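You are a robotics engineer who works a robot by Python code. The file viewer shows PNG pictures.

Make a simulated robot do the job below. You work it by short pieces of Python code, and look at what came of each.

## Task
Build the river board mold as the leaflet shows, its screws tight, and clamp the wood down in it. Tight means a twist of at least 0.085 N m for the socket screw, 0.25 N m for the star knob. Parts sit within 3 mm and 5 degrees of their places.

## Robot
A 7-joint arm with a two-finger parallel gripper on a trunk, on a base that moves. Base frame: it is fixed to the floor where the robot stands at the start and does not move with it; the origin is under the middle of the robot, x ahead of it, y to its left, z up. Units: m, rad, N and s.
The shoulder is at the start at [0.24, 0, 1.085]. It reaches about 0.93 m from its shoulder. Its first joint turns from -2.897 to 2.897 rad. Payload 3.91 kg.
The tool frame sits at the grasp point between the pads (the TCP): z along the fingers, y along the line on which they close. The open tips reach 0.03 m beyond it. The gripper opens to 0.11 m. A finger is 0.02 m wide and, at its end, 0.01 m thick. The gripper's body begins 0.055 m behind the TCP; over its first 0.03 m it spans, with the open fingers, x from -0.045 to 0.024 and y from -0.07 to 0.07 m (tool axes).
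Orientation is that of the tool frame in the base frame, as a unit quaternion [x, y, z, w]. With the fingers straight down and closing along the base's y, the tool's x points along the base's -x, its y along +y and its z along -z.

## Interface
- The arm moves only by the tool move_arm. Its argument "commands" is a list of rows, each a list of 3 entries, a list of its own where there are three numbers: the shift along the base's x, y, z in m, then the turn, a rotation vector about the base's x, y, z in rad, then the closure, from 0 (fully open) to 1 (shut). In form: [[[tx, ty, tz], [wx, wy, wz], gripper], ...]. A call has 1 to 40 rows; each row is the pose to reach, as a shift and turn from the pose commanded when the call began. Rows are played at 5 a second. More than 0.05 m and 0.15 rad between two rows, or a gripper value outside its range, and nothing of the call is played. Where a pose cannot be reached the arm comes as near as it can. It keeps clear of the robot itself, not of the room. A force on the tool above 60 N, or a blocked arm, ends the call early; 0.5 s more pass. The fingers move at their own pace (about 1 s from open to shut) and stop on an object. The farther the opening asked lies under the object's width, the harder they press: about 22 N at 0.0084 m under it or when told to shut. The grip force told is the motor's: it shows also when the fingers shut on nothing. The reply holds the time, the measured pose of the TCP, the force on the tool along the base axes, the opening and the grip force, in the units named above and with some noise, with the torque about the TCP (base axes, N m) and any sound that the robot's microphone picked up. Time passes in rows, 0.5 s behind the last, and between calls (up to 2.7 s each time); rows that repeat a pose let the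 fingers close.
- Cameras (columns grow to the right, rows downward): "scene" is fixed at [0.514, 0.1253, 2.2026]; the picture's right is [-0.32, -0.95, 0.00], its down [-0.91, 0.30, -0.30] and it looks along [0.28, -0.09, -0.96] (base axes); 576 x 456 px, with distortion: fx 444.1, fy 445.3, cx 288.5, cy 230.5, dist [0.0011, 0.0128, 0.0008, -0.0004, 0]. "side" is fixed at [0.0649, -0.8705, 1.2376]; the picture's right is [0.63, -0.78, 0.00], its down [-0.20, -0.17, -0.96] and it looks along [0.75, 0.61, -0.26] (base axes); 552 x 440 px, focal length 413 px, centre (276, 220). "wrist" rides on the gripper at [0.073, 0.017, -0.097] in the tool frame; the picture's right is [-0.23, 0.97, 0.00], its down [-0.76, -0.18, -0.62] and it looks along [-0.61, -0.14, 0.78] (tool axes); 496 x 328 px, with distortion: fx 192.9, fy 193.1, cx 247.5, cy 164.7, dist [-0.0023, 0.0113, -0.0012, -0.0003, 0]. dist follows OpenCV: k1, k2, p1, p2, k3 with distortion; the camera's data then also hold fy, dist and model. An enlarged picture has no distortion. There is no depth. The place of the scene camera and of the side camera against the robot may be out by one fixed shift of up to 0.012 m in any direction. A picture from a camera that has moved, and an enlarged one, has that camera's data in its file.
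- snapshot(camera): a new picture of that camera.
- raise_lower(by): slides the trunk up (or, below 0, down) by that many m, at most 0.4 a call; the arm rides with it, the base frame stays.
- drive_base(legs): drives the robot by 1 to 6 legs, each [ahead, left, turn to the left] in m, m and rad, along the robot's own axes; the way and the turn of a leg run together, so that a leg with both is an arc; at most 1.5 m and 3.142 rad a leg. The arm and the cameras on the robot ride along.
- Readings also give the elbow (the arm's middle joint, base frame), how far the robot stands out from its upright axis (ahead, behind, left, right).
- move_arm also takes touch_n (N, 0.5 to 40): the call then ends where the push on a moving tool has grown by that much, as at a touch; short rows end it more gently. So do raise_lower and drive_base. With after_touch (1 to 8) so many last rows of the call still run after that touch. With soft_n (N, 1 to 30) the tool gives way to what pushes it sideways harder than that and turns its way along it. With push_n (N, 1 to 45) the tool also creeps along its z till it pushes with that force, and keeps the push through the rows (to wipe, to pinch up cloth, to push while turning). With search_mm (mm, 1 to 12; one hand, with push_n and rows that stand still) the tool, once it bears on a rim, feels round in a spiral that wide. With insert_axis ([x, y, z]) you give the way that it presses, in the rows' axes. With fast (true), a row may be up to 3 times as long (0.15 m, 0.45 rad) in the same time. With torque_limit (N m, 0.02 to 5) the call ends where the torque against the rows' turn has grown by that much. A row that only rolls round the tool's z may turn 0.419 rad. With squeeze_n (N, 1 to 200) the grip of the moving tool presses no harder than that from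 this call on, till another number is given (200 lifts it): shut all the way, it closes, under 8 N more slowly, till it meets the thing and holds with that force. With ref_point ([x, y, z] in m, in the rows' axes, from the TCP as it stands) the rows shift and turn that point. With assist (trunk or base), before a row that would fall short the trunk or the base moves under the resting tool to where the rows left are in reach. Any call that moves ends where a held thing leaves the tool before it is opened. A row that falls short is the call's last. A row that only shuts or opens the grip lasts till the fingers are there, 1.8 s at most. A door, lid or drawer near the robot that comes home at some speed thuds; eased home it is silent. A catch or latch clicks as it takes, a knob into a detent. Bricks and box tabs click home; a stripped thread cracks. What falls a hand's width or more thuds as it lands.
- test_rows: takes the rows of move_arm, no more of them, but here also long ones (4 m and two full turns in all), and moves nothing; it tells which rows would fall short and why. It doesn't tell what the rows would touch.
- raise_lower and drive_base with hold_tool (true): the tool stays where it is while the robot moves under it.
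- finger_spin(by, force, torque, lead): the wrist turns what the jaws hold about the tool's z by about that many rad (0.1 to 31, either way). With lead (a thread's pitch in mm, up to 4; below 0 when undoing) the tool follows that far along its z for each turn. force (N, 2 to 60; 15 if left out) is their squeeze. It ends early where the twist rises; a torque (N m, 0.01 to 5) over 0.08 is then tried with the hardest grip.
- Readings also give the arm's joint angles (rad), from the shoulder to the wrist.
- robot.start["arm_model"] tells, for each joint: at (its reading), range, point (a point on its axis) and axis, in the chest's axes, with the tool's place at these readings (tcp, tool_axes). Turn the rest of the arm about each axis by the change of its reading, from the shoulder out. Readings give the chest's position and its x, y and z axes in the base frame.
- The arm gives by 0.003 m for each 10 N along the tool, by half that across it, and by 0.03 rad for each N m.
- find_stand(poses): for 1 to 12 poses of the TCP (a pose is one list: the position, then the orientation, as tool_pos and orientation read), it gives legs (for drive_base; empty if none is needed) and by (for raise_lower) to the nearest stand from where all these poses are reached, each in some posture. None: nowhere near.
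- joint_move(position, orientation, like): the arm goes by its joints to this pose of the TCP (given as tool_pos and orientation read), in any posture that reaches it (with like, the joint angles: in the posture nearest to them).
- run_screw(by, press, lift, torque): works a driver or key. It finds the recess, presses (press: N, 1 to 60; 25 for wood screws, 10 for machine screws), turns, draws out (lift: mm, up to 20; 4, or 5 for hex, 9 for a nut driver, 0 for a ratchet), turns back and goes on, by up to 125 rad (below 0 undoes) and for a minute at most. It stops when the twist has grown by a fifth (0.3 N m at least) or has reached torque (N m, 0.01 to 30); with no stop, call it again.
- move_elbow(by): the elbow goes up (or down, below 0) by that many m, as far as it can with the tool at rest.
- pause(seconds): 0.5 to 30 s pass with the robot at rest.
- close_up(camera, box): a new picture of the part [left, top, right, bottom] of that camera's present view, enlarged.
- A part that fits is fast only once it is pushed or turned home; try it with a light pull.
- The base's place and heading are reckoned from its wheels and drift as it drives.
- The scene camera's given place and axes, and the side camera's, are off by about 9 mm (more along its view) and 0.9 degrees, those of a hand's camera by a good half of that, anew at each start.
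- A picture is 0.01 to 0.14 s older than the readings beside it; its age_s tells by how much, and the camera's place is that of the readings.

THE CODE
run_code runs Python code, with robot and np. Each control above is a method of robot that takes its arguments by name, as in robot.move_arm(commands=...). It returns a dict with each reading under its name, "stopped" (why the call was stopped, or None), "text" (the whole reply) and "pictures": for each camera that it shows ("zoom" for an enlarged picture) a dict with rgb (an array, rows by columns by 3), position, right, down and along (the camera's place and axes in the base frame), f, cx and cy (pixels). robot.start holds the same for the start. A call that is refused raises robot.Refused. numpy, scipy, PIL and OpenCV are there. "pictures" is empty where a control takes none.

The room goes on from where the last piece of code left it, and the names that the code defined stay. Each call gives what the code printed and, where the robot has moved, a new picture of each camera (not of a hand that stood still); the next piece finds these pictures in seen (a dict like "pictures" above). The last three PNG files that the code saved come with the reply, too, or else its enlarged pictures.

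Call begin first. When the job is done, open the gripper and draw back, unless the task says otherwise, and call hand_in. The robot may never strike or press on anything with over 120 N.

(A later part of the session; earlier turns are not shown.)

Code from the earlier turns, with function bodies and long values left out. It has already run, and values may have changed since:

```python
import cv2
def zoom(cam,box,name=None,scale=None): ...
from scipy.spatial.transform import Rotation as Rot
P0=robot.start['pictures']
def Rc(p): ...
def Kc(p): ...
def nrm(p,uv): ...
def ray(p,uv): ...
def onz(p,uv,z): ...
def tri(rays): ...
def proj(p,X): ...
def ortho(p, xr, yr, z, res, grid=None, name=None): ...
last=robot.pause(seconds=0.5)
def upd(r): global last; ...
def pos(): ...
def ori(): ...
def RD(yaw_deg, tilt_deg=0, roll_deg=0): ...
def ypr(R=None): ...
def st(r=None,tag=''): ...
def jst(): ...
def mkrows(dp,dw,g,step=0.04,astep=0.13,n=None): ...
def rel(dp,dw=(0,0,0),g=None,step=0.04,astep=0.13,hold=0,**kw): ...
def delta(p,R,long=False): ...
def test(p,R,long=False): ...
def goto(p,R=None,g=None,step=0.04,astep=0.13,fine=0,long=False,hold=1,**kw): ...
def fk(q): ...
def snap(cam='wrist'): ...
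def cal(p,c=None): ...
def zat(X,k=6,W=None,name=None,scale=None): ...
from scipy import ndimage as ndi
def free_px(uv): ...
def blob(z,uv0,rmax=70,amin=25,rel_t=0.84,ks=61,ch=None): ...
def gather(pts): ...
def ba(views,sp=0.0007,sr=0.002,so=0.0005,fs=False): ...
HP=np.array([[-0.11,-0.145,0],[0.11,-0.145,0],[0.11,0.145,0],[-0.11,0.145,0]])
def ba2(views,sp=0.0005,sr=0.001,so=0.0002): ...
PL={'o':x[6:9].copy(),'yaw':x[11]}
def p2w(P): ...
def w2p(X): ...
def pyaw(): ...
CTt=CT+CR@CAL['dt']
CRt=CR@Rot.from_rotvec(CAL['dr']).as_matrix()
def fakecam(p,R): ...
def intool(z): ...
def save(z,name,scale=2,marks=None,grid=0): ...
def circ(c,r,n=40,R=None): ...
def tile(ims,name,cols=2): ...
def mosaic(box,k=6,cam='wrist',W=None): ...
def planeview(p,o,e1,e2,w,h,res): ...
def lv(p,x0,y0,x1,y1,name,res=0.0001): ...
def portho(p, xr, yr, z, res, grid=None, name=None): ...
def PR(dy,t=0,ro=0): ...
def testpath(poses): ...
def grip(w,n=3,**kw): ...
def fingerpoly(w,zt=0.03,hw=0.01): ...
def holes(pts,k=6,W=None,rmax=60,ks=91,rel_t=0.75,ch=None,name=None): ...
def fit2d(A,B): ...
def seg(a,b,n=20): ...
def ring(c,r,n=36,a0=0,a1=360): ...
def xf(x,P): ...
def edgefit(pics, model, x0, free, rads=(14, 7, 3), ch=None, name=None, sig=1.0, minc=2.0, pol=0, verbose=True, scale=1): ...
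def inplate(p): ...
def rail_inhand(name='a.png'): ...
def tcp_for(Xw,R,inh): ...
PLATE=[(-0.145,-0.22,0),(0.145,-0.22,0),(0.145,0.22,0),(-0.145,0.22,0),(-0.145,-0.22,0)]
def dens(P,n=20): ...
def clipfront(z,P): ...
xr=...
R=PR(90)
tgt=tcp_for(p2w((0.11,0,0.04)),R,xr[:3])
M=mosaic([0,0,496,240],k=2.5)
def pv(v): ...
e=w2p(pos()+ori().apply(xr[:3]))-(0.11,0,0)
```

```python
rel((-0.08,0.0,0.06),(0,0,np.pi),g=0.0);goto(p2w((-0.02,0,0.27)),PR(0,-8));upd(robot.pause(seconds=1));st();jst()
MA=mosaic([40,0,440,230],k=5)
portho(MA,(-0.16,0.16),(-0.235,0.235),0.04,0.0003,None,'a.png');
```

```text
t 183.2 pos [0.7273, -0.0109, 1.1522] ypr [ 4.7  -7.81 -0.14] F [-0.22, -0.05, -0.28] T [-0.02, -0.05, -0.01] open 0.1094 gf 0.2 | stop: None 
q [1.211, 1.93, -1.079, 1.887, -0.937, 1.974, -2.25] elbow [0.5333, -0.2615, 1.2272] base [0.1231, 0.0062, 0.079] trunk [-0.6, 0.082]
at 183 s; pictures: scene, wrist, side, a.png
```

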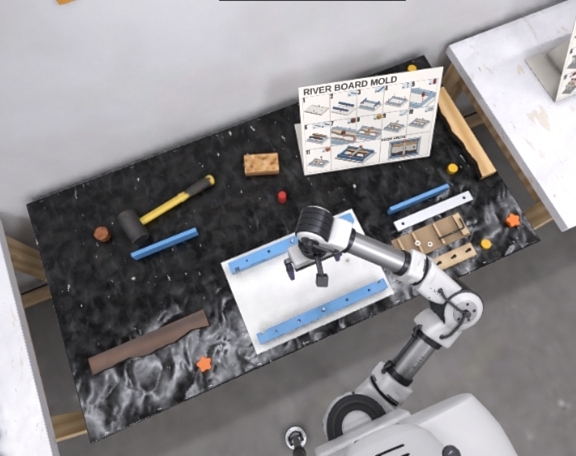

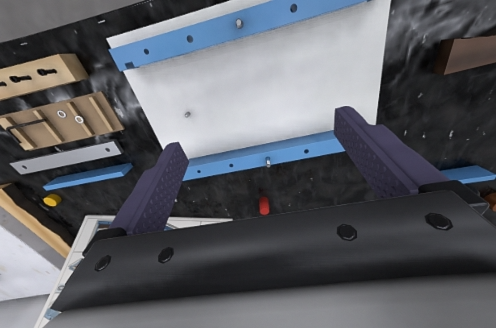

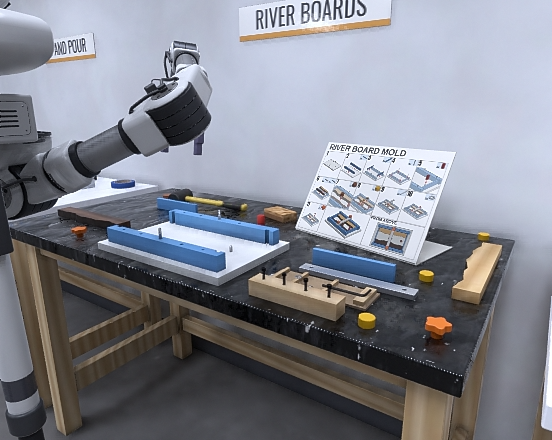

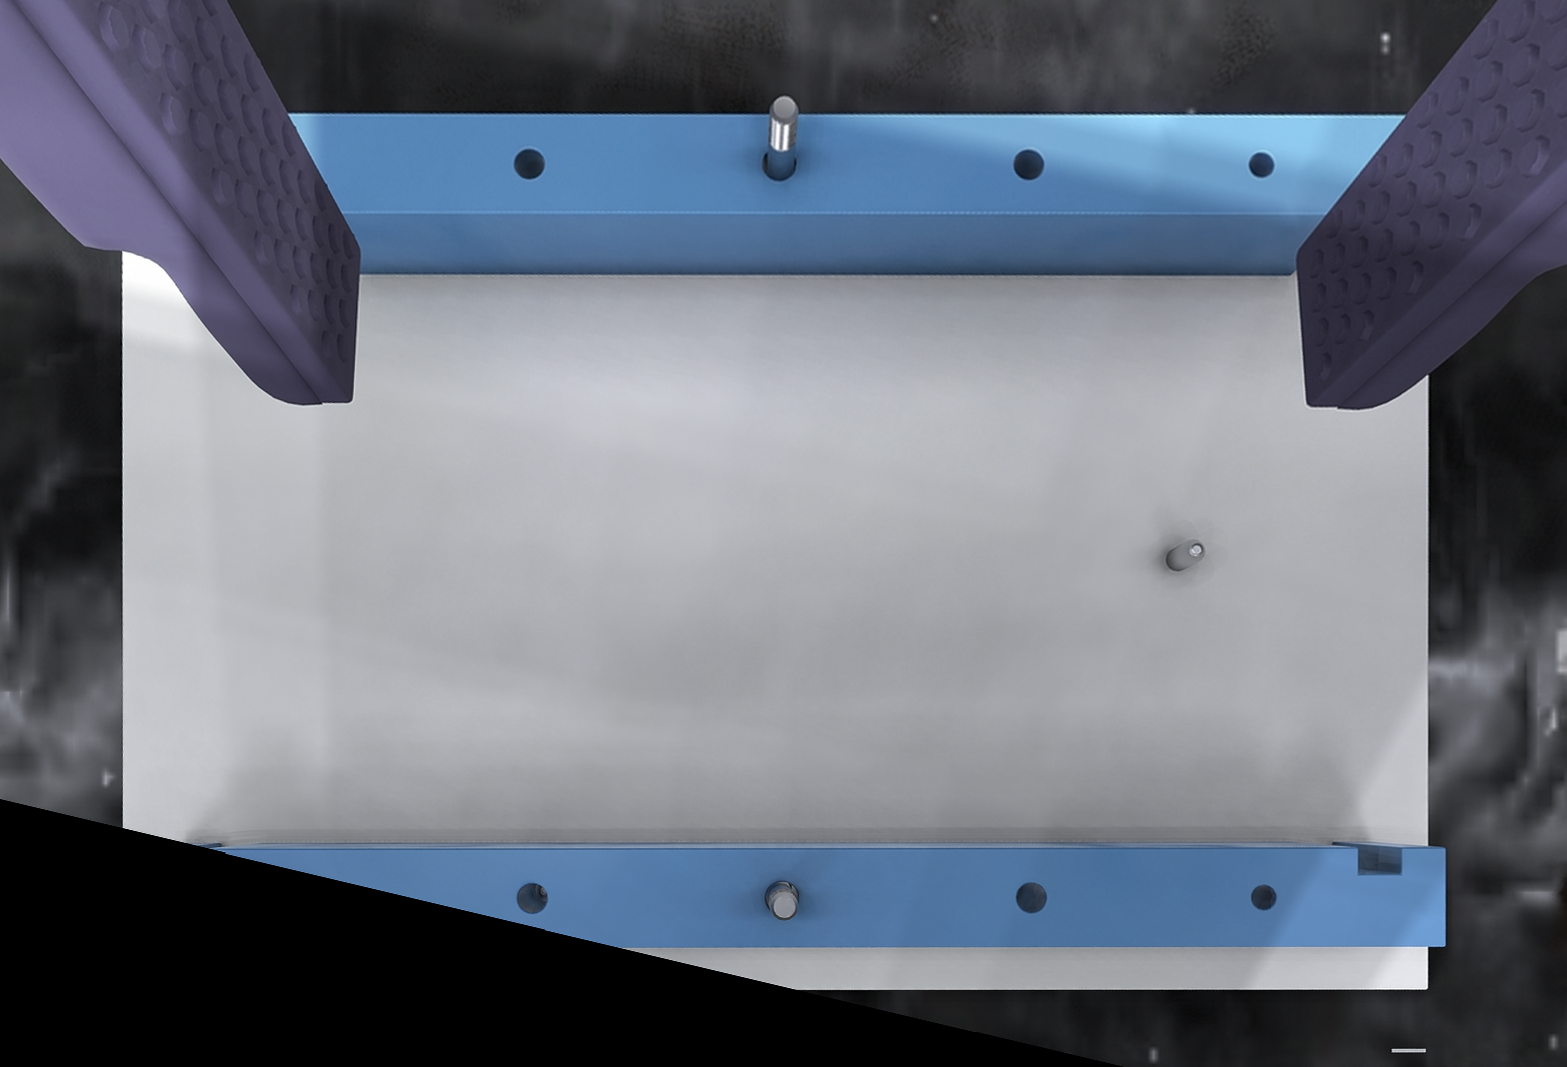

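```python
def boxv(x0,x1,y0,y1,z0,z1): return np.array([[x,y,z] for x in (x0,x1) for y in (y0,y1) for z in (z0,z1)],float)
BODY=nrm(P0['wrist'],[[30,335],[42,298],[86,234],[452,184],[500,208],[500,335]])[:,:2]
def hull_n(V):
    c=(np.array(V)-CTt)@CRt;c[:,2]=np.maximum(c[:,2],0.004)
    return cv2.convexHull((c[:,:2]/c[:,2:]).astype(np.float32))
def visible(p,X,w=None,held=(),margin=0.012):
    # p: picture (in the same frame as X); held: list of vertex arrays in the tool frame
    w=last['opening'] if w is None else w
    c=(np.array(X)-p['position'])@Rc(p);n=c[:,:2]/np.maximum(c[:,2:],1e-4)
    H=[BODY.astype(np.float32)]+[hull_n(v) for v in held]
    for s in (-1,1):
        H.append(hull_n(boxv(-0.0105,0.0105,s*w/2,s*(w/2+0.011),-0.055,0.0305)))
        H.append(hull_n(np.r_[boxv(-0.0105,0.0105,s*w/2,s*(w/2+0.015),-0.055,0.014),boxv(-0.012,0.012,s*w/2,s*(w/2+0.021),-0.055,-0.03)]))
    ok=np.array([all(cv2.pointPolygonTest(h,(float(a),float(b)),True)<-margin for h in H) for a,b in n])&(c[:,2]>0.02)
    uv=proj(p,X);Hh_,Ww=p['rgb'].shape[:2] if 'rgb' in p else (328,496)
    ok&=(uv[:,0]>12)&(uv[:,0]<Ww-12)&(uv[:,1]>12)&(uv[:,1]<Hh_-12)
    if 'rgb' in p:
        blk=ndi.maximum_filter(p['rgb'].max(2)==0,size=25)
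        i=np.nonzero(ok)[0];ok[i]&=~blk[uv[i,1].astype(int),uv[i,0].astype(int)]
    return ok
RAIL={-1:np.zeros(3),1:np.zeros(3)}
def rail_model(s,d=None,slots=True,screwholes=True):
    d=RAIL[s] if d is None else d
    h=0.04;L=[seg((s*0.015,-0.195,h),(s*0.015,0.195,h),60),seg((-s*0.015,-0.168,h),(-s*0.015,0.168,h),50)]
    for y in (-0.075,0.075): L.append(ring((0,y,h),0.00455,20))
    if screwholes:
        for y in (-0.145,0.145): L.append(ring((0,y,h),0.0037,20))
    for e in (-1,1):
        L.append(seg((-0.012,e*0.2,h),(0.012,e*0.2,h),10))
        if slots:
            L+=[seg((-s*0.0135,e*0.1735,h),(-s*0.0085,e*0.1735,h),5),seg((-s*0.0135,e*0.1865,h),(-s*0.0085,e*0.1865,h),5),seg((-s*0.007,e*0.1755,h),(-s*0.007,e*0.1845,h),6)]
    m=np.concatenate(L);Rz=Rot.from_euler('z',d[2])
    return np.c_[Rz.apply(m[:,:3])+(s*0.11+d[0],d[1],0),Rz.apply(m[:,3:])]
def hidden_by(p,X,boxes):
    o=p['position'];X=np.array(X);d=X-o;hid=np.zeros(len(X),bool)
    for lo,hi in boxes:
        t1=(np.array(lo)-o)/d;t2=(np.array(hi)-o)/d
        tn=np.minimum(t1,t2).max(1);tf=np.maximum(t1,t2).min(1)
        hid|=(tn<tf)&(tn<0.985)&(tf>0)
    return hid
OBST=[((s*0.11-0.017,-0.202,0),(s*0.11+0.017,0.202,0.04)) for s in (-1,1)]+[((s*0.11-0.006,-0.006,0.04),(s*0.11+0.006,0.006,0.07)) for s in (-1,1)]
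PLM=np.concatenate([seg(PLATE[i],PLATE[i+1],60)[2:-2] for i in range(4)])
def mold_model(d=None):
    return np.r_[PLM,rail_model(-1,None if d is None else d[:3]),rail_model(1,None if d is None else d[3:6])]
pp=inplate(MA);m0=mold_model();okm=visible(pp,m0[:,:3])&~hidden_by(pp,m0[:,:3],OBST)
x=edgefit(pp,lambda x,p:mold_model(x[6:12])[okm],np.zeros(12),range(12),rads=(10,5,3),name='a.png')
```

```text
fit n 395 inl 388 med 0.23 t mm [ 0.94  1.2  -0.96] rot deg [ 0.05 -0.13  0.01] extra [-0.16 -0.65  0.94  0.41  0.19 -1.12]
at 183 s; pictures: a.png
```

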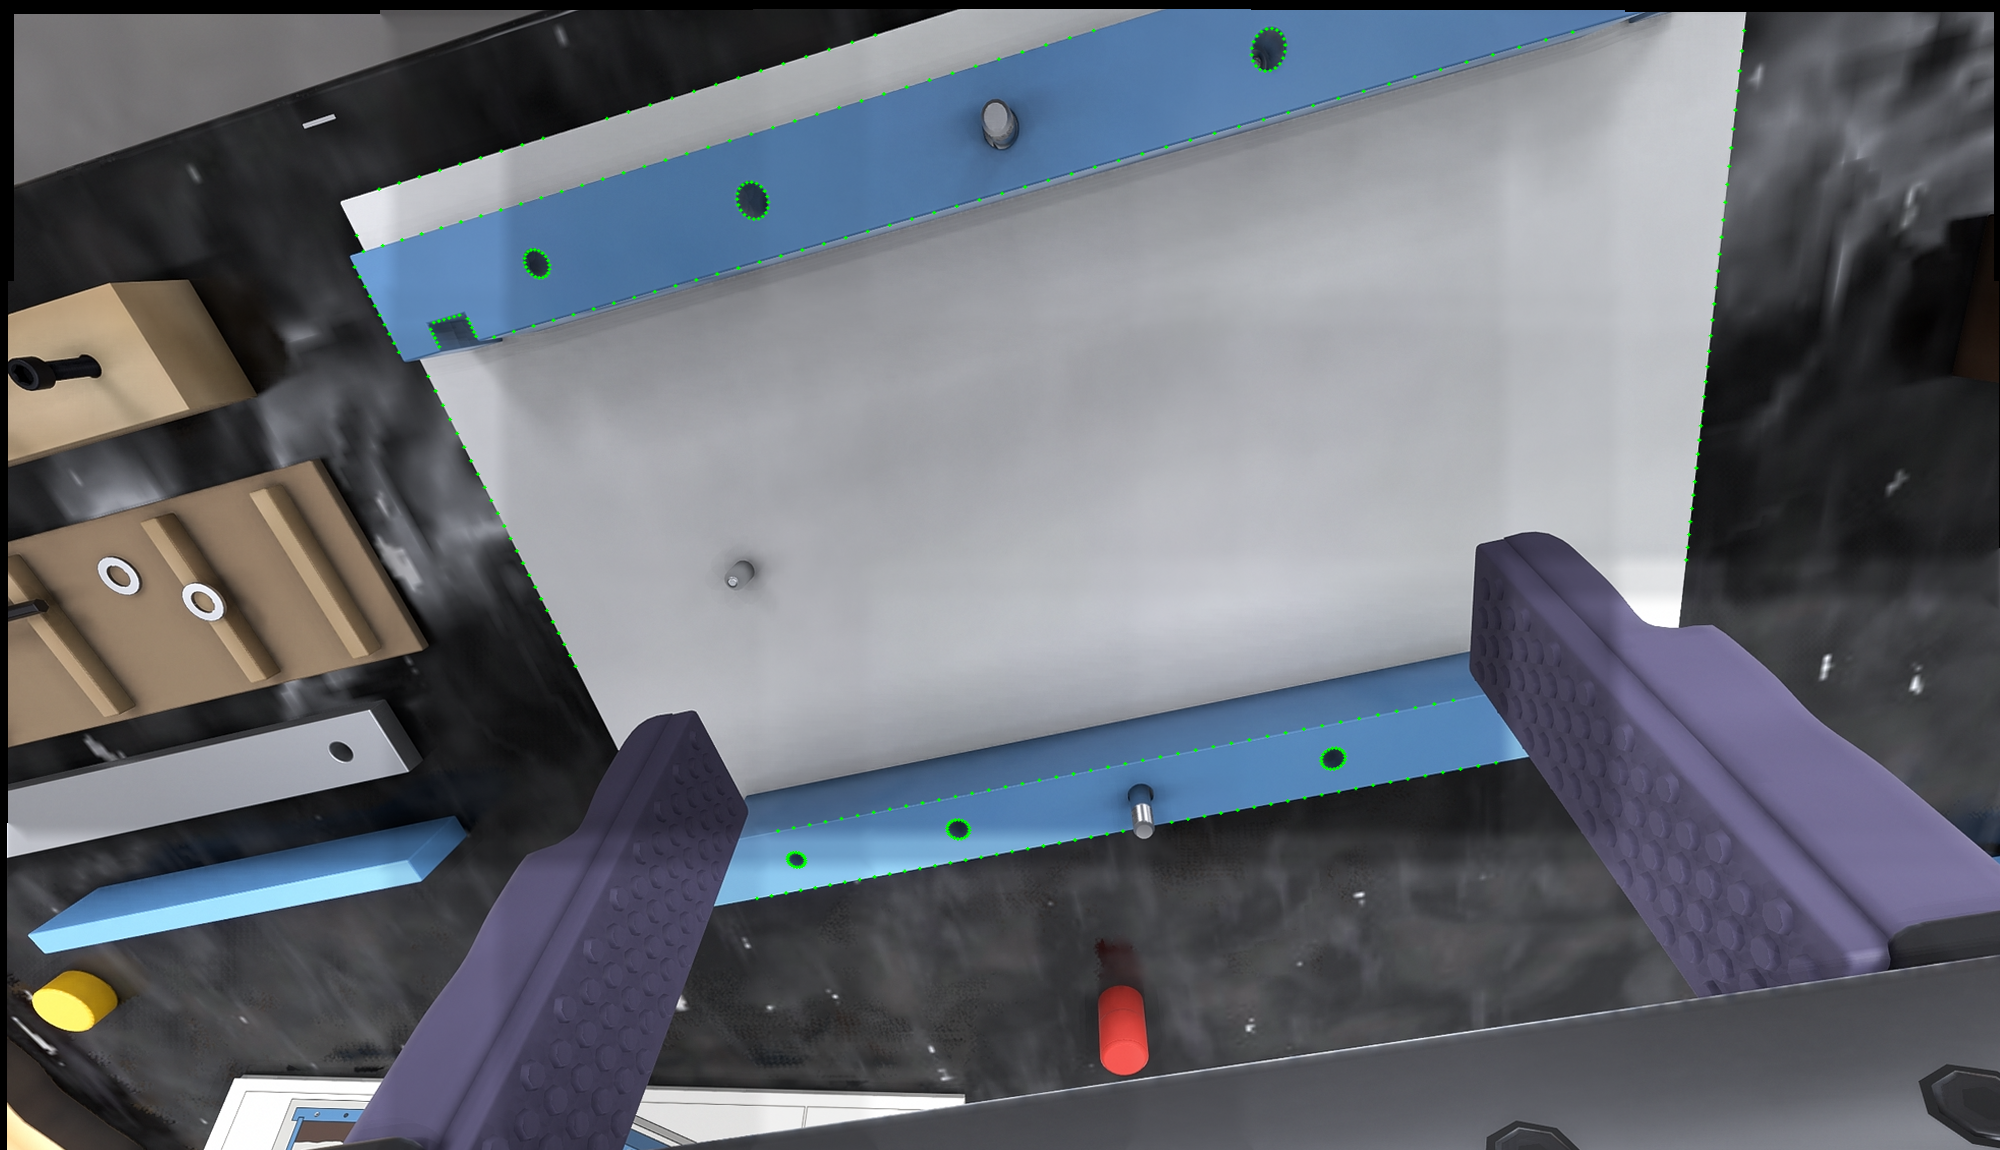

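```python
RAIL[-1]=x[6:9].copy();RAIL[1]=x[9:12].copy()
EXTRA=[]   # more model edges in the plate frame
def locate(p,held=(),rads=(4,2.5,2),free=range(6),name=None,verbose=False,model=None,sig=0.8,scale=1):
    """true tool pose in the plate frame from a wrist picture"""
    pp=inplate(p);m0=mold_model() if model is None else model
    ok=visible(pp,m0[:,:3],held=held)&~hidden_by(pp,m0[:,:3],OBST)
    x=edgefit(pp,m0[ok],np.zeros(6),free,rads=rads,name=name,verbose=verbose,sig=sig,scale=scale)
    Rx=Rot.from_euler('xyz',x[3:6]);cp=Rx.inv().apply(pp['position']-x[:3]);cR=Rx.inv().as_matrix()@Rc(pp)
    tR=Rot.from_matrix(cR@CRt.T);tp=cp-tR.apply(CTt)
    q=dict(pp);q.update(position=cp,right=cR[:,0],down=cR[:,1],along=cR[:,2])
    return tp,tR,q
tp,tR,_=locate(MA,rads=(10,5,3),verbose=True);print('mosaic',tp*1e3,ypr(tR))
for i in range(2):
    tp,tR,_=locate(cal(snap()),verbose=True);print('snap',tp*1e3,ypr(tR))
print('read',w2p(pos())*1e3,ypr()-[pyaw(),0,0])
cum=np.zeros(3);cw=0;tp0=tp;y0=ypr(tR)
for d,a in [((0.5,0,0),0),((0.5,0,0),0),((0,0.5,0),0),((0,0.5,0),0),((0,-0.5,0),0),((-1,0,0),0),((0,-1,0),0),((0,0,-10),0),((0,0,10),0),((0,0,0),0.2),((0,0,0),0.2),((0,0,0),0.2),((0,0,0),-0.2),((0,0,0),-0.2),((0,0,0),-0.2),((0,20,0),0),((0,-20,0),0),((20,0,0),0),((-20,0,0),0)]:
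    rel(pv(d)/1e3,(0,0,np.radians(a)),hold=1);upd(robot.pause(seconds=0.5));cum+=d;cw+=a
    tp,tR,_=locate(cal(snap()))
    print(d,a,'true-cmd',((tp-tp0)*1e3-cum).round(2),(ypr(tR)-y0-[cw,0,0]).round(2),' read-true',((w2p(pos())-tp)*1e3).round(2),(ypr()-[pyaw(),0,0]-ypr(tR)).round(2))
```

```text
fit n 396 inl 390 med 0.24 t mm [ 0.94  1.2  -0.95] rot deg [ 0.05 -0.13  0.01] extra []
mosaic [-19.6147   1.1413 271.6519] [-0.2577 -7.9156  0.1214]
fit n 362 inl 361 med 0.25 t mm [ 0.65  0.86 -1.26] rot deg [-0.02  0.3  -0.09] extra []
snap [-21.3628   1.1292 271.8053] [-0.1505 -7.4877  0.1902]
fit n 362 inl 360 med 0.24 t mm [ 0.58  0.84 -1.23] rot deg [-0.01  0.23 -0.06] extra []
snap [-20.9698   1.2093 271.8008] [-0.1866 -7.5543  0.1805]
read [-18.9229   1.1295 271.2283] [-0.2573 -7.8092 -0.1388]
(0.5, 0, 0) 0 true-cmd [-0.82  0.03 -0.03] [ 0.02  0.06 -0.01]  read-true [ 2.37 -0.11 -0.54] [-0.09 -0.32 -0.31]
(0.5, 0, 0) 0 true-cmd [-0.99  0.05 -0.01] [-0.01 -0.   -0.01]  read-true [ 2.04 -0.13 -0.56] [-0.06 -0.25 -0.31]
(0, 0.5, 0) 0 true-cmd [-0.83 -0.41 -0.01] [-0.01 -0.03 -0.01]  read-true [ 1.88 -0.17 -0.56] [-0.06 -0.22 -0.31]
(0, 0.5, 0) 0 true-cmd [-0.95 -0.91 -0.99] [ 0.01 -0.02 -0.02]  read-true [2.08 0.83 0.41] [-0.08 -0.23 -0.3 ]
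(0, -0.5, 0) 0 true-cmd [-1.07 -0.49 -0.94] [ 0.02  0.01 -0.01]  read-true [2.21 0.9  0.37] [-0.09 -0.26 -0.31]
(-1, 0, 0) 0 true-cmd [-0.83  0.   -0.94] [-0.   -0.02 -0.02]  read-true [ 1.45 -0.76 -0.73] [-0.07 -0.24 -0.3 ]
(0, -1, 0) 0 true-cmd [-1.33  0.35 -0.98] [ 0.01  0.01 -0.06]  read-true [ 1.78  0.21 -0.39] [-0.08 -0.27 -0.26]
(0, 0, -10) 0 true-cmd [-2.32  0.12 -0.72] [-0.01 -0.03 -0.06]  read-true [ 1.08 -0.52 -1.25] [-0.06 -0.23 -0.26]
(0, 0, 10) 0 true-cmd [-2.55 -0.05 -0.56] [-0.02 -0.01 -0.04]  read-true [ 0.54  1.12 -0.72] [-0.05 -0.25 -0.28]
(0, 0, 0) 0.2 true-cmd [-2.24 -0.75 -0.61] [-0.18  0.11  0.01]  read-true [ 2.93 -0.52 -0.56] [-0.09 -0.37 -0.33]
(0, 0, 0) 0.2 true-cmd [-1.97 -0.57 -0.6 ] [ 0.12  0.05 -0.01]  read-true [ 2.66 -0.7  -0.58] [-0.02 -0.42 -0.26]
(0, 0, 0) 0.2 true-cmd [-2.1  -0.53 -0.59] [-0.08  0.07 -0.02]  read-true [ 2.7  -0.73 -0.58] [-0.02 -0.44 -0.25]
(0, 0, 0) -0.2 true-cmd [-2.19 -0.67 -0.62] [0.13 0.1  0.  ]  read-true [ 2.89 -0.6  -0.56] [-0.03 -0.46 -0.28]
(0, 0, 0) -0.2 true-cmd [-1.26  0.42 -0.6 ] [ 0.3   0.01 -0.02]  read-true [ 1.44  0.46 -0.87] [ 0.01 -0.37 -0.25]
(0, 0, 0) -0.2 true-cmd [-0.39  0.02 -0.59] [ 0.    0.02 -0.03]  read-true [ 1.7   0.06 -1.08] [-0.07 -0.38 -0.17]
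(0, 20, 0) 0 true-cmd [-0.04 -0.15 -1.48] [ 0.02 -0.03  0.02]  read-true [ 2.21 -0.57 -0.7 ] [-0.08 -0.34 -0.22]
(0, -20, 0) 0 true-cmd [-0.11  0.4  -1.66] [-0.02 -0.02 -0.08]  read-true [ 1.3  -0.61 -2.12] [-0.03 -0.34 -0.01]
(20, 0, 0) 0 true-cmd [ 0.87  1.83 -0.32] [-0.05 -0.22 -0.09]  read-true [-1.11 -2.04 -1.35] [-0.01 -0.14  0.  ]
(-20, 0, 0) 0 true-cmd [-0.8   1.07 -0.82] [-0.    0.01 -0.03]  read-true [ 1.85 -0.47 -0.86] [-0.05 -0.37 -0.05]
at 203 s; pictures: scene, wrist, side
```

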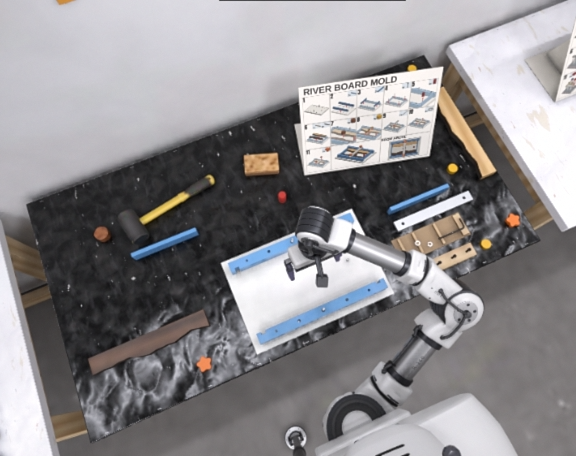

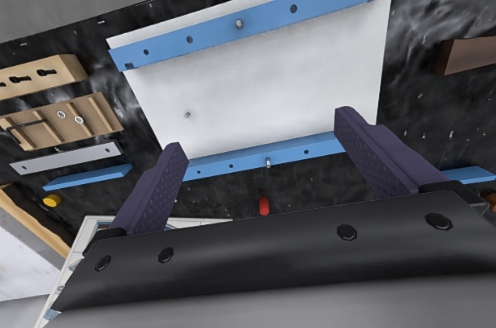

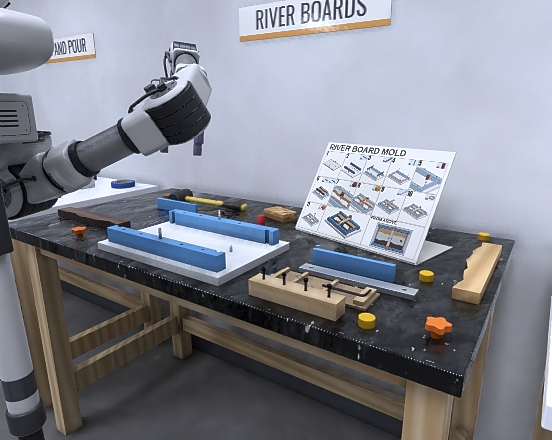

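```python
w1=p2w((0.2675,0.354,0.0195));print(w1)
print(testpath([(w1+[0,0,0.1],-85),(w1,-85),(w1+[0,0,0.12],-85),(p2w((0,0.18,0.15)),5),(p2w((0,0.18,0.04)),5)]))
p=p2w((0.2675,0.30,0.16));print(test(p,PR(-90))['text'])
```

```text
[0.9822 0.3654 0.9005]
every row is in reach
every row is in reach
at 203 s; pictures: scene, wrist, side
```

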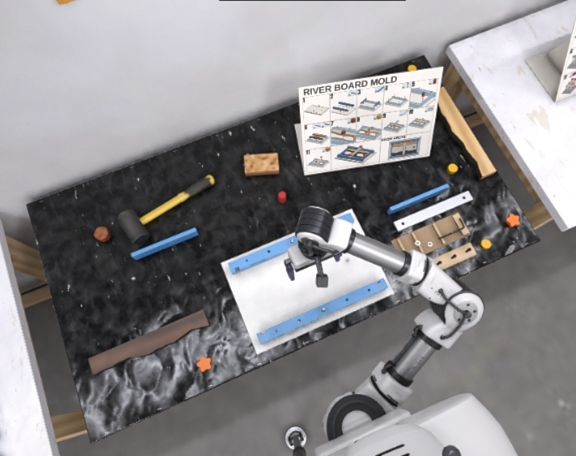

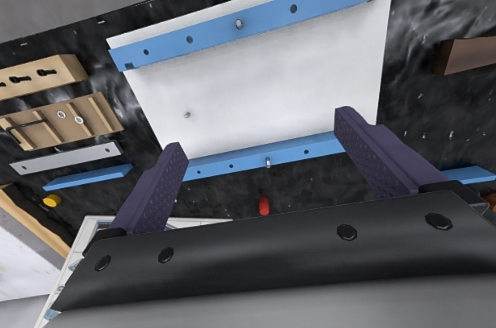

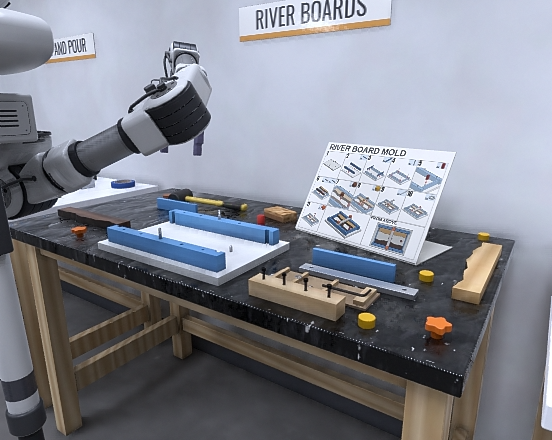

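```python
goto(p2w((0.2675,0.39,0.16)),PR(-90),g=1-0.06/0.11);upd(robot.pause(seconds=0.5));st();jst()
M=mosaic([170,0,340,225],k=5)
def rect_model(hx,hy,nx=10,ny=40,z=0):
    return np.r_[seg((-hx,-hy*0.97,z),(-hx,hy*0.97,z),ny),seg((hx,-hy*0.97,z),(hx,hy*0.97,z),ny),seg((-hx*0.7,hy,z),(hx*0.7,hy,z),nx),seg((-hx*0.7,-hy,z),(hx*0.7,-hy,z),nx)]
xw=edgefit(inplate(M),lambda x,p:rect_model(x[6],x[7]),[0.2675,0.354,0.0198,0,0,0,0.006,0.102],[0,1,5,6,7],name='a.png',rads=(8,4,3))
```

```text
t 207.1 pos [0.9658, 0.3808, 1.0458] ypr [-80.67  -0.28  -0.38] F [-0.22, -0.22, -0.03] T [-0.02, 0.02, 0.03] open 0.0601 gf 0.0 | stop: None 
q [-0.351, 1.833, -1.857, 0.197, -1.234, 1.775, -1.107] elbow [0.6647, 0.1996, 1.1691] base [0.1231, 0.0062, 0.079] trunk [-0.6, 0.082]
fit n 35 inl 33 med 0.16 t mm [268.28 283.94  19.8 ] rot deg [ 0.    0.   -0.32] extra [ 6.33 33.88]
at 207 s; pictures: scene, wrist, side, a.png
```

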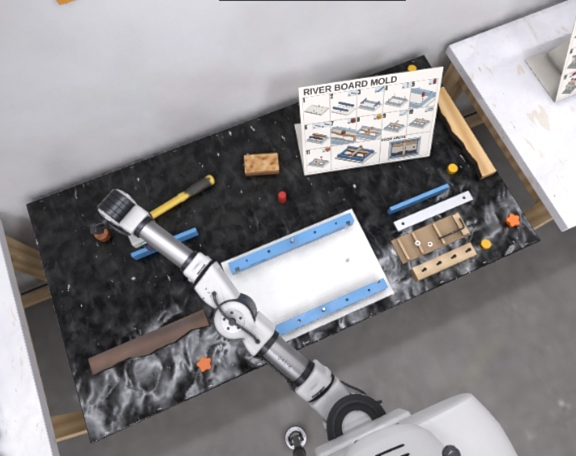

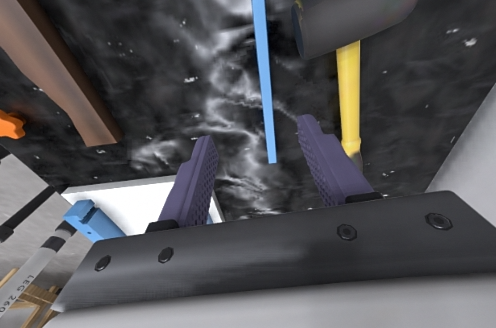

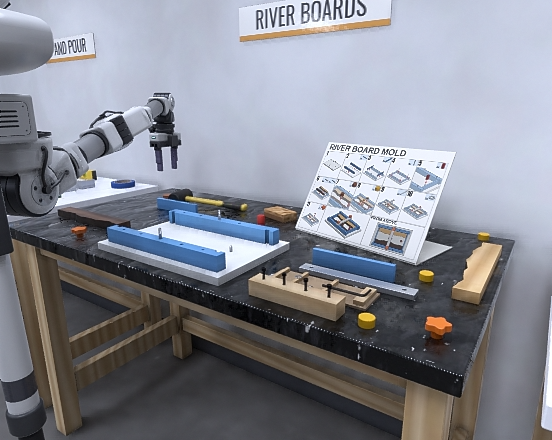

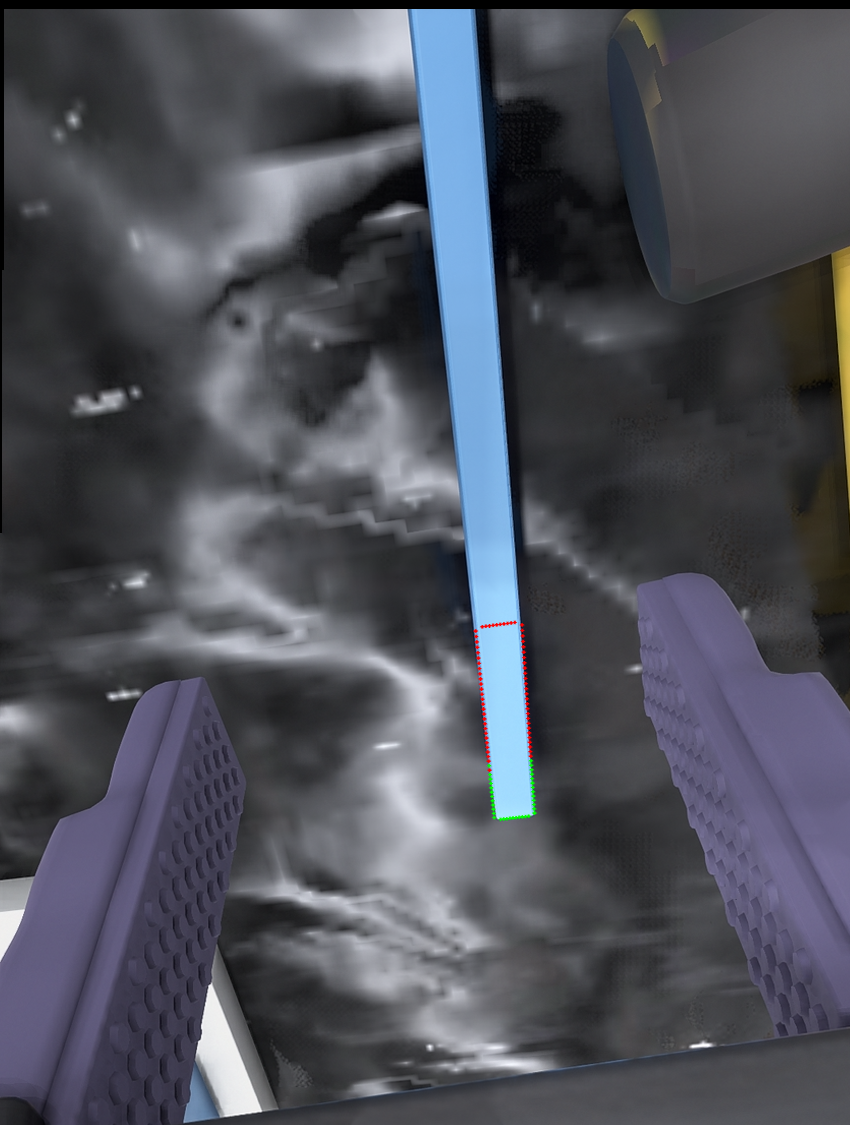

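```python
class Short(Exception): pass
def goto(p,R=None,g=None,step=0.04,astep=0.13,long=False,hold=1,settle=True,check=True,**kw):
    dp,dw=delta(p,R,long)
    if check:
        t=test(p,R,long)['text']
        if 'every row' not in t: raise Short(t)
    r=rel(dp,dw,g,step,astep,hold,**kw)
    if r['stopped']: print('STOPPED',r['stopped'])
    elif settle:
        upd(robot.pause(seconds=0.5))
        if p is not None and np.linalg.norm(pos()-p)>0.005: print('OFF BY',pos()-p)
    return r
goto(p2w((0.24,0.28,0.15)),PR(-90));st()
rel((0,0,0),(0,0,-np.pi),astep=0.3);upd(robot.pause(seconds=0.5));st();jst()
goto(p2w((0.2675,0.30,0.14)),PR(90));st();jst()
M=mosaic([170,0,340,225],k=5)
xw=edgefit(inplate(M),lambda x,p:rect_model(x[6],x[7]),[0.2675,0.354,0.0198,0,0,0,0.006,0.102],[0,1,5,6,7],name='a.png',rads=(14,6,3))
```

```text
t 208.8 pos [0.9616, 0.2887, 1.0311] ypr [-84.89   0.16  -0.01] F [-0.3, 0.12, -0.2] T [-0.01, -0.01, -0.01] open 0.0601 gf 0.1 | stop: None 
 t 212.0 pos [0.9602, 0.2895, 1.0316] ypr [94.94 -0.01 -0.16] F [0.55, 0.31, 0.15] T [-0.03, 0.01, -0.03] open 0.0601 gf 0.0 | stop: None 
q [0.117, 2.011, -1.943, 0.942, -1.004, 1.553, 2.302] elbow [0.6918, 0.0471, 1.225] base [0.1231, 0.0062, 0.079] trunk [-0.6, 0.082]
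 t 213.3 pos [0.9872, 0.3101, 1.0213] ypr [94.94 -0.01 -0.16] F [-0.32, 0.35, 0.09] T [-0.01, -0.02, -0.03] open 0.0601 gf 0.0 | stop: None 
q [-0.035, 1.923, -1.979, 0.665, -1.038, 1.611, 2.203] elbow [0.6966, 0.0967, 1.1941] base [0.1231, 0.0062, 0.079] trunk [-0.6, 0.082]
fit n 92 inl 88 med 0.25 t mm [268.29 354.43  19.8 ] rot deg [ 0.    0.   -0.06] extra [  6.42 102.32]
at 213 s; pictures: scene, wrist, side, a.png
```

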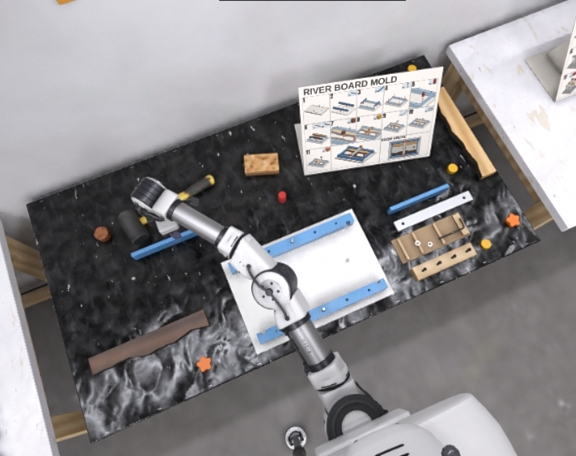

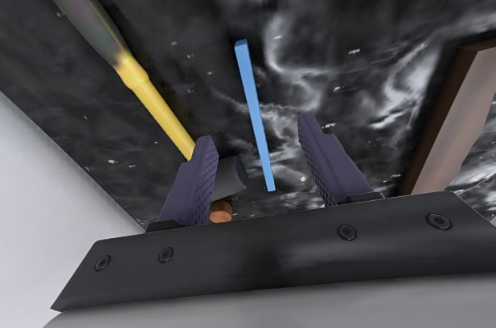

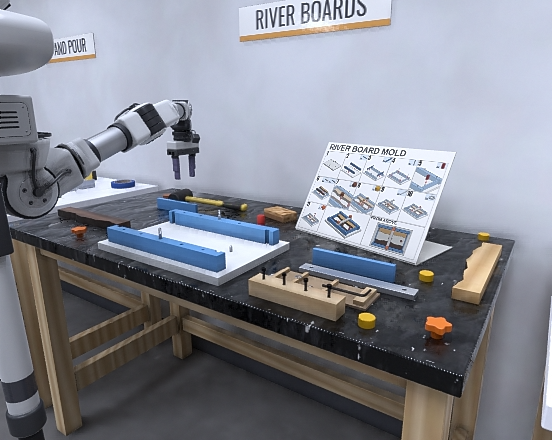

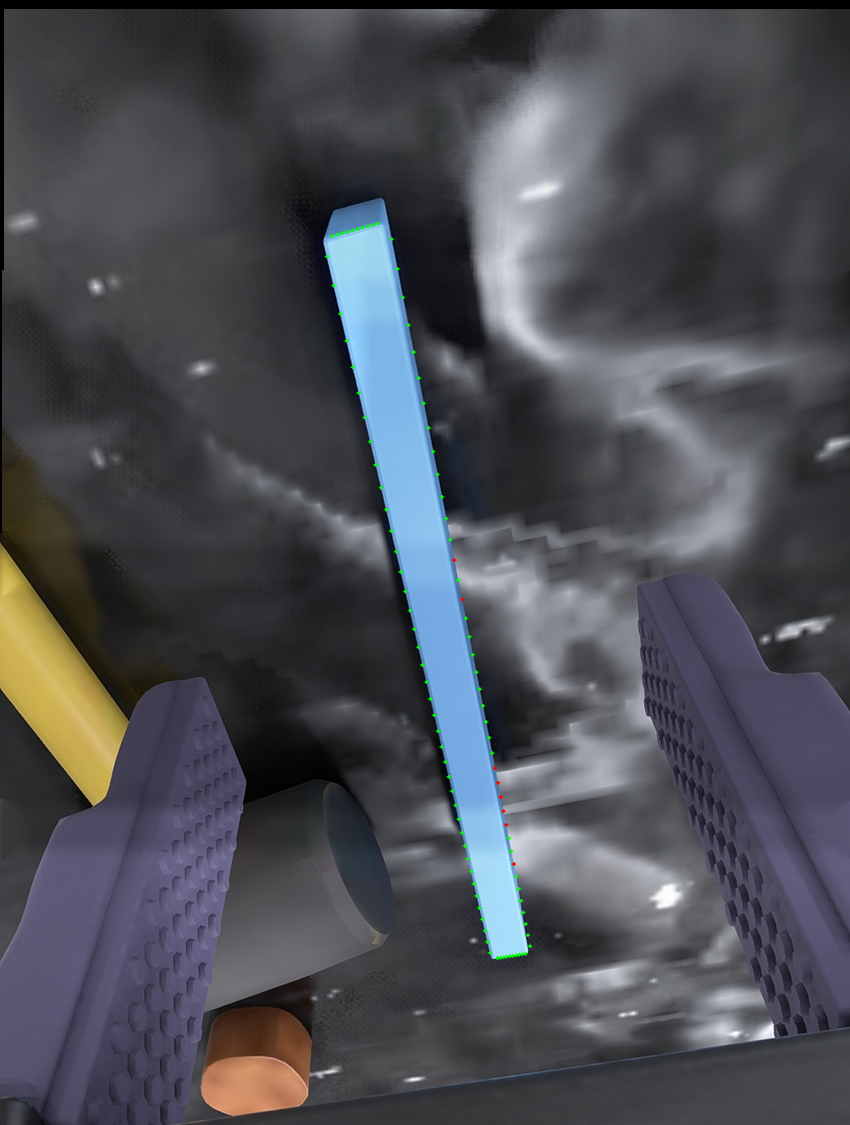

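```python
g1=p2w((0.2681,0.322,0.0195))
grip(0.036)
goto([g1[0],g1[1],0.95],PR(90));st()
r=goto([g1[0],g1[1],0.8995],PR(90),touch_n=5);st()
if not r['stopped']:
    grip(0.0,4);st()
    rel((0,0,0.03),step=0.01);upd(robot.pause(seconds=1));st()
    rel((0,0,0.08),step=0.03)
    goto(p2w((0.10,0.2,0.14)),PR(180),step=0.03);st();jst()
def wall_inhand(name='a.png',x0=(0.07,0,-0.001)):
    z=intool(mosaic([185,0,290,190],k=5))
    mod=lambda x,p:np.r_[seg((-0.058,x[6],0),(-0.002,x[6],0),50),seg((-0.058,-x[6],0),(-0.002,-x[6],0),50),seg((0,-0.0045,0),(0,0.0045,0),15)]
    return edgefit(z,mod,[*x0,0,0,0,0.006],[0,1,2,5],name=name,rads=(25,10,4),ch=lambda g:g[...,2]*2-g[...,0]*2+0.3*g[...,1])
xh=wall_inhand()
```

```text
t 215.9 pos [0.9868, 0.3363, 0.949] ypr [95.11 -0.08  0.08] F [-0.01, 0.45, -0.45] T [0.0, 0.04, 0.02] open 0.0358 gf 0.0 | stop: None 
 t 218.8 pos [0.9857, 0.3323, 0.9017] ypr [95.11 -0.08  0.08] F [-0.53, -0.2, -0.14] T [0.01, 0.0, 0.01] open 0.0358 gf 0.2 | stop: None 
 t 220.1 pos [0.9857, 0.3323, 0.9018] ypr [95.11 -0.08  0.08] F [0.07, 0.08, 0.3] T [0.03, -0.02, 0.03] open 0.0115 gf 22.2 | stop: None 
 t 222.2 pos [0.9841, 0.3317, 0.9304] ypr [95.11 -0.24  0.09] F [-0.06, 0.0, -0.89] T [0.0, 0.0, -0.01] open 0.0115 gf 22.0 | stop: None 
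 t 226.8 pos [0.8274, 0.197, 1.019] ypr [-175.3     0.      0.11] F [0.25, 0.03, -0.88] T [0.01, -0.02, -0.01] open 0.0115 gf 22.2 | stop: None 
q [0.641, 1.888, -1.475, 1.742, -1.241, 1.607, 1.121] elbow [0.6668, -0.1289, 1.199] base [0.1231, 0.0062, 0.079] trunk [-0.6, 0.082]
fit n 107 inl 81 med 0.29 t mm [70.66 -0.14  1.92] rot deg [0.   0.   0.15] extra [6.]
at 227 s; pictures: scene, wrist, side, a.png
```

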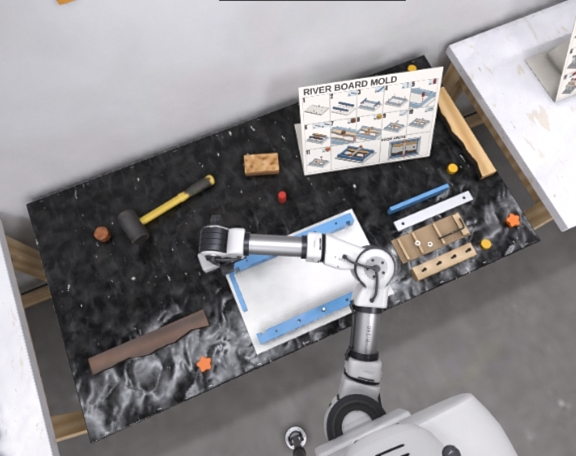

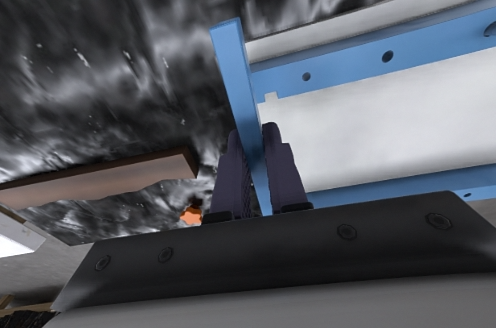

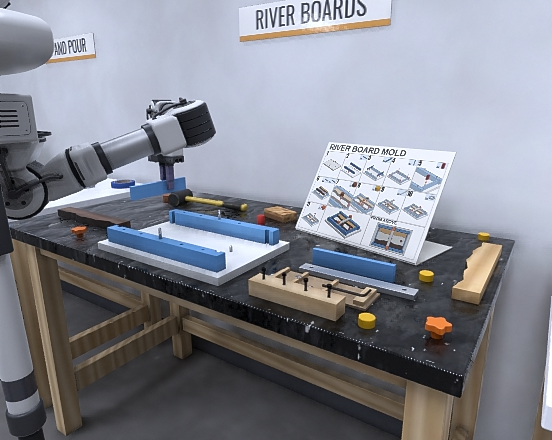

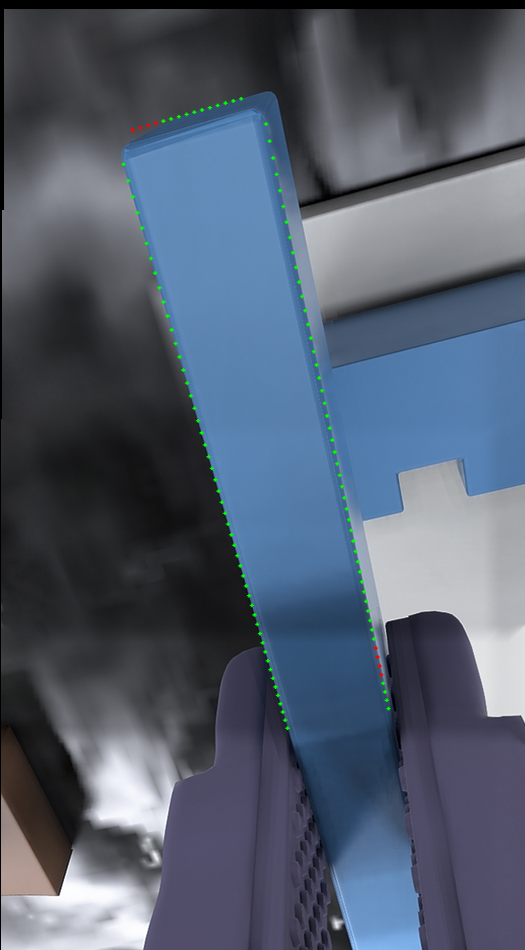

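```python
z=robot.close_up(camera='wrist',box=[185,0,268,55])['pictures']['zoom'];zt=intool(cal(z))
def boxwire(x0,x1,y0,y1,z0,z1):
    return [[(x0,y0,z0),(x1,y0,z0),(x1,y1,z0),(x0,y1,z0)],[(x0,y1,z1),(x1,y1,z1),(x1,y0,z1)],[(x1,y1,z0),(x1,y1,z1)],[(x1,y0,z0),(x1,y0,z1)]]
zz=dict(zt);zz['rgb']=(255*(zt['rgb']/255.)**0.7).astype(np.uint8)
a=save(zz,None,2);b=save(zz,None,2,boxwire(0.04,0.0699,-0.006,0.006,0.002,0.042));tile([a,b],'a.png',1)
```

```text
at 227 s; pictures: a.png
```

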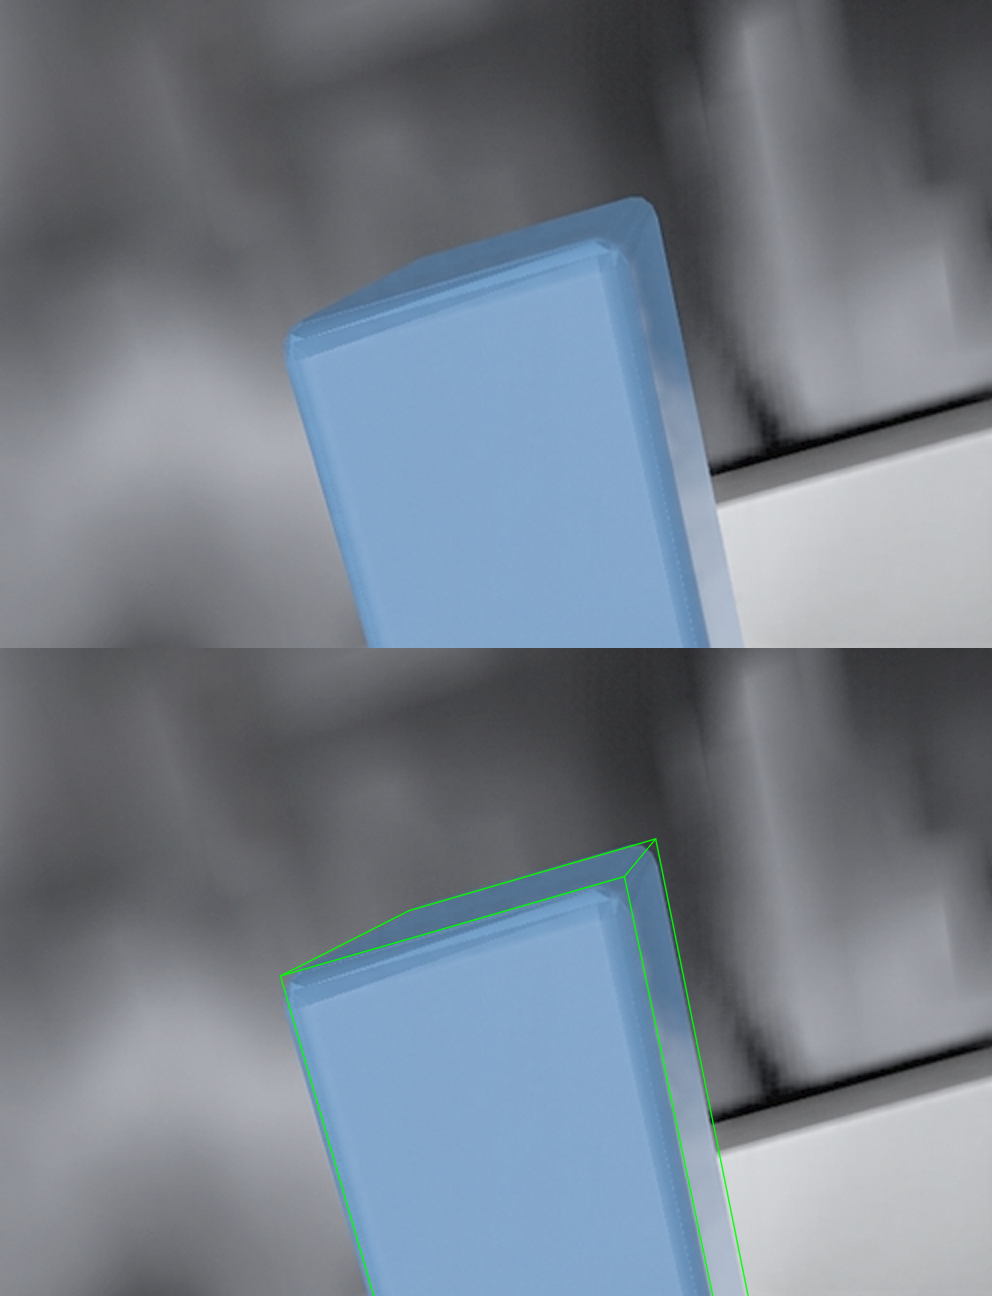

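```python
def slot_center(s,e):
    d=RAIL[s];return Rot.from_euler('z',d[2]).apply([-s*0.007,e*0.18,0.04])+(s*0.11+d[0],d[1],0)
WE=0.0698;WZ=0.0415;WL=0.2046
def wall_state(e,box=[0,0,496,220],k=4,name='a.png'):
    M=mosaic(box,k=k)
    held=[boxv(WE-WL,WE,-0.0065,0.0065,WZ-0.041,WZ)]
    tp,tR,q=locate(M,held=held,rads=(12,5,3),name=name,verbose=True,sig=1.0)
    ends=[tp+tR.apply((WE,-0.0001,WZ)),tp+tR.apply((WE-WL,-0.0001,WZ))]
    ends.sort(key=lambda a:a[0])
    er=np.array([ends[0]-slot_center(-1,e),ends[1]-slot_center(1,e)])
    print('true tcp',(tp*1e3).round(2),ypr(tR).round(2),'read',(w2p(pos())*1e3).round(2),(ypr()-[pyaw(),0,0]).round(2));print('end errors mm near/far',(er*1e3).round(2).tolist())
    return er
a,b=slot_center(-1,1),slot_center(1,1);c=(a+b)/2;yw=np.degrees(np.arctan2(b[1]-a[1],b[0]-a[0]));print(a,b,yw)
R=PR(180+yw)
t=tcp_for(p2w(c),R,(WE-WL/2,-0.0001,WZ))
goto(t+[0,0,0.025],R,step=0.02);goto(t+[0,0,0.005],R,step=0.005);st()
er=wall_state(1,[230,0,496,220])
```

```text
[-0.1033  0.1794  0.04  ] [0.1036 0.1802 0.04  ] 0.23281773744038028
 t 230.3 pos [0.7628, 0.1709, 0.9653] ypr [-174.84    0.1    -0.23] F [0.15, 0.1, -1.29] T [-0.02, 0.0, 0.0] open 0.0115 gf 22.5 | stop: None 
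numpy/_core/fromnumeric.py:3860: RuntimeWarning: Mean of empty slice.
  return _methods._mean(a, axis=axis, dtype=dtype,
numpy/_core/_methods.py:144: RuntimeWarning: invalid value encountered in scalar divide
  ret = ret.dtype.type(ret / rcount)
fit n 0 inl 0 med nan t mm [  25.62 -272.72   48.01] rot deg [  0.08 -20.64  -0.11] extra []
true tcp [ 19.57 453.73  32.58] [-179.71   20.83   -0.12] read [ 32.16 179.18  84.33] [-179.8     0.1    -0.23]
end errors mm near/far [[-17.85, 273.83, 1.74], [-33.57, 273.97, -71.03]]
at 230 s; pictures: scene, wrist, side, a.png
```

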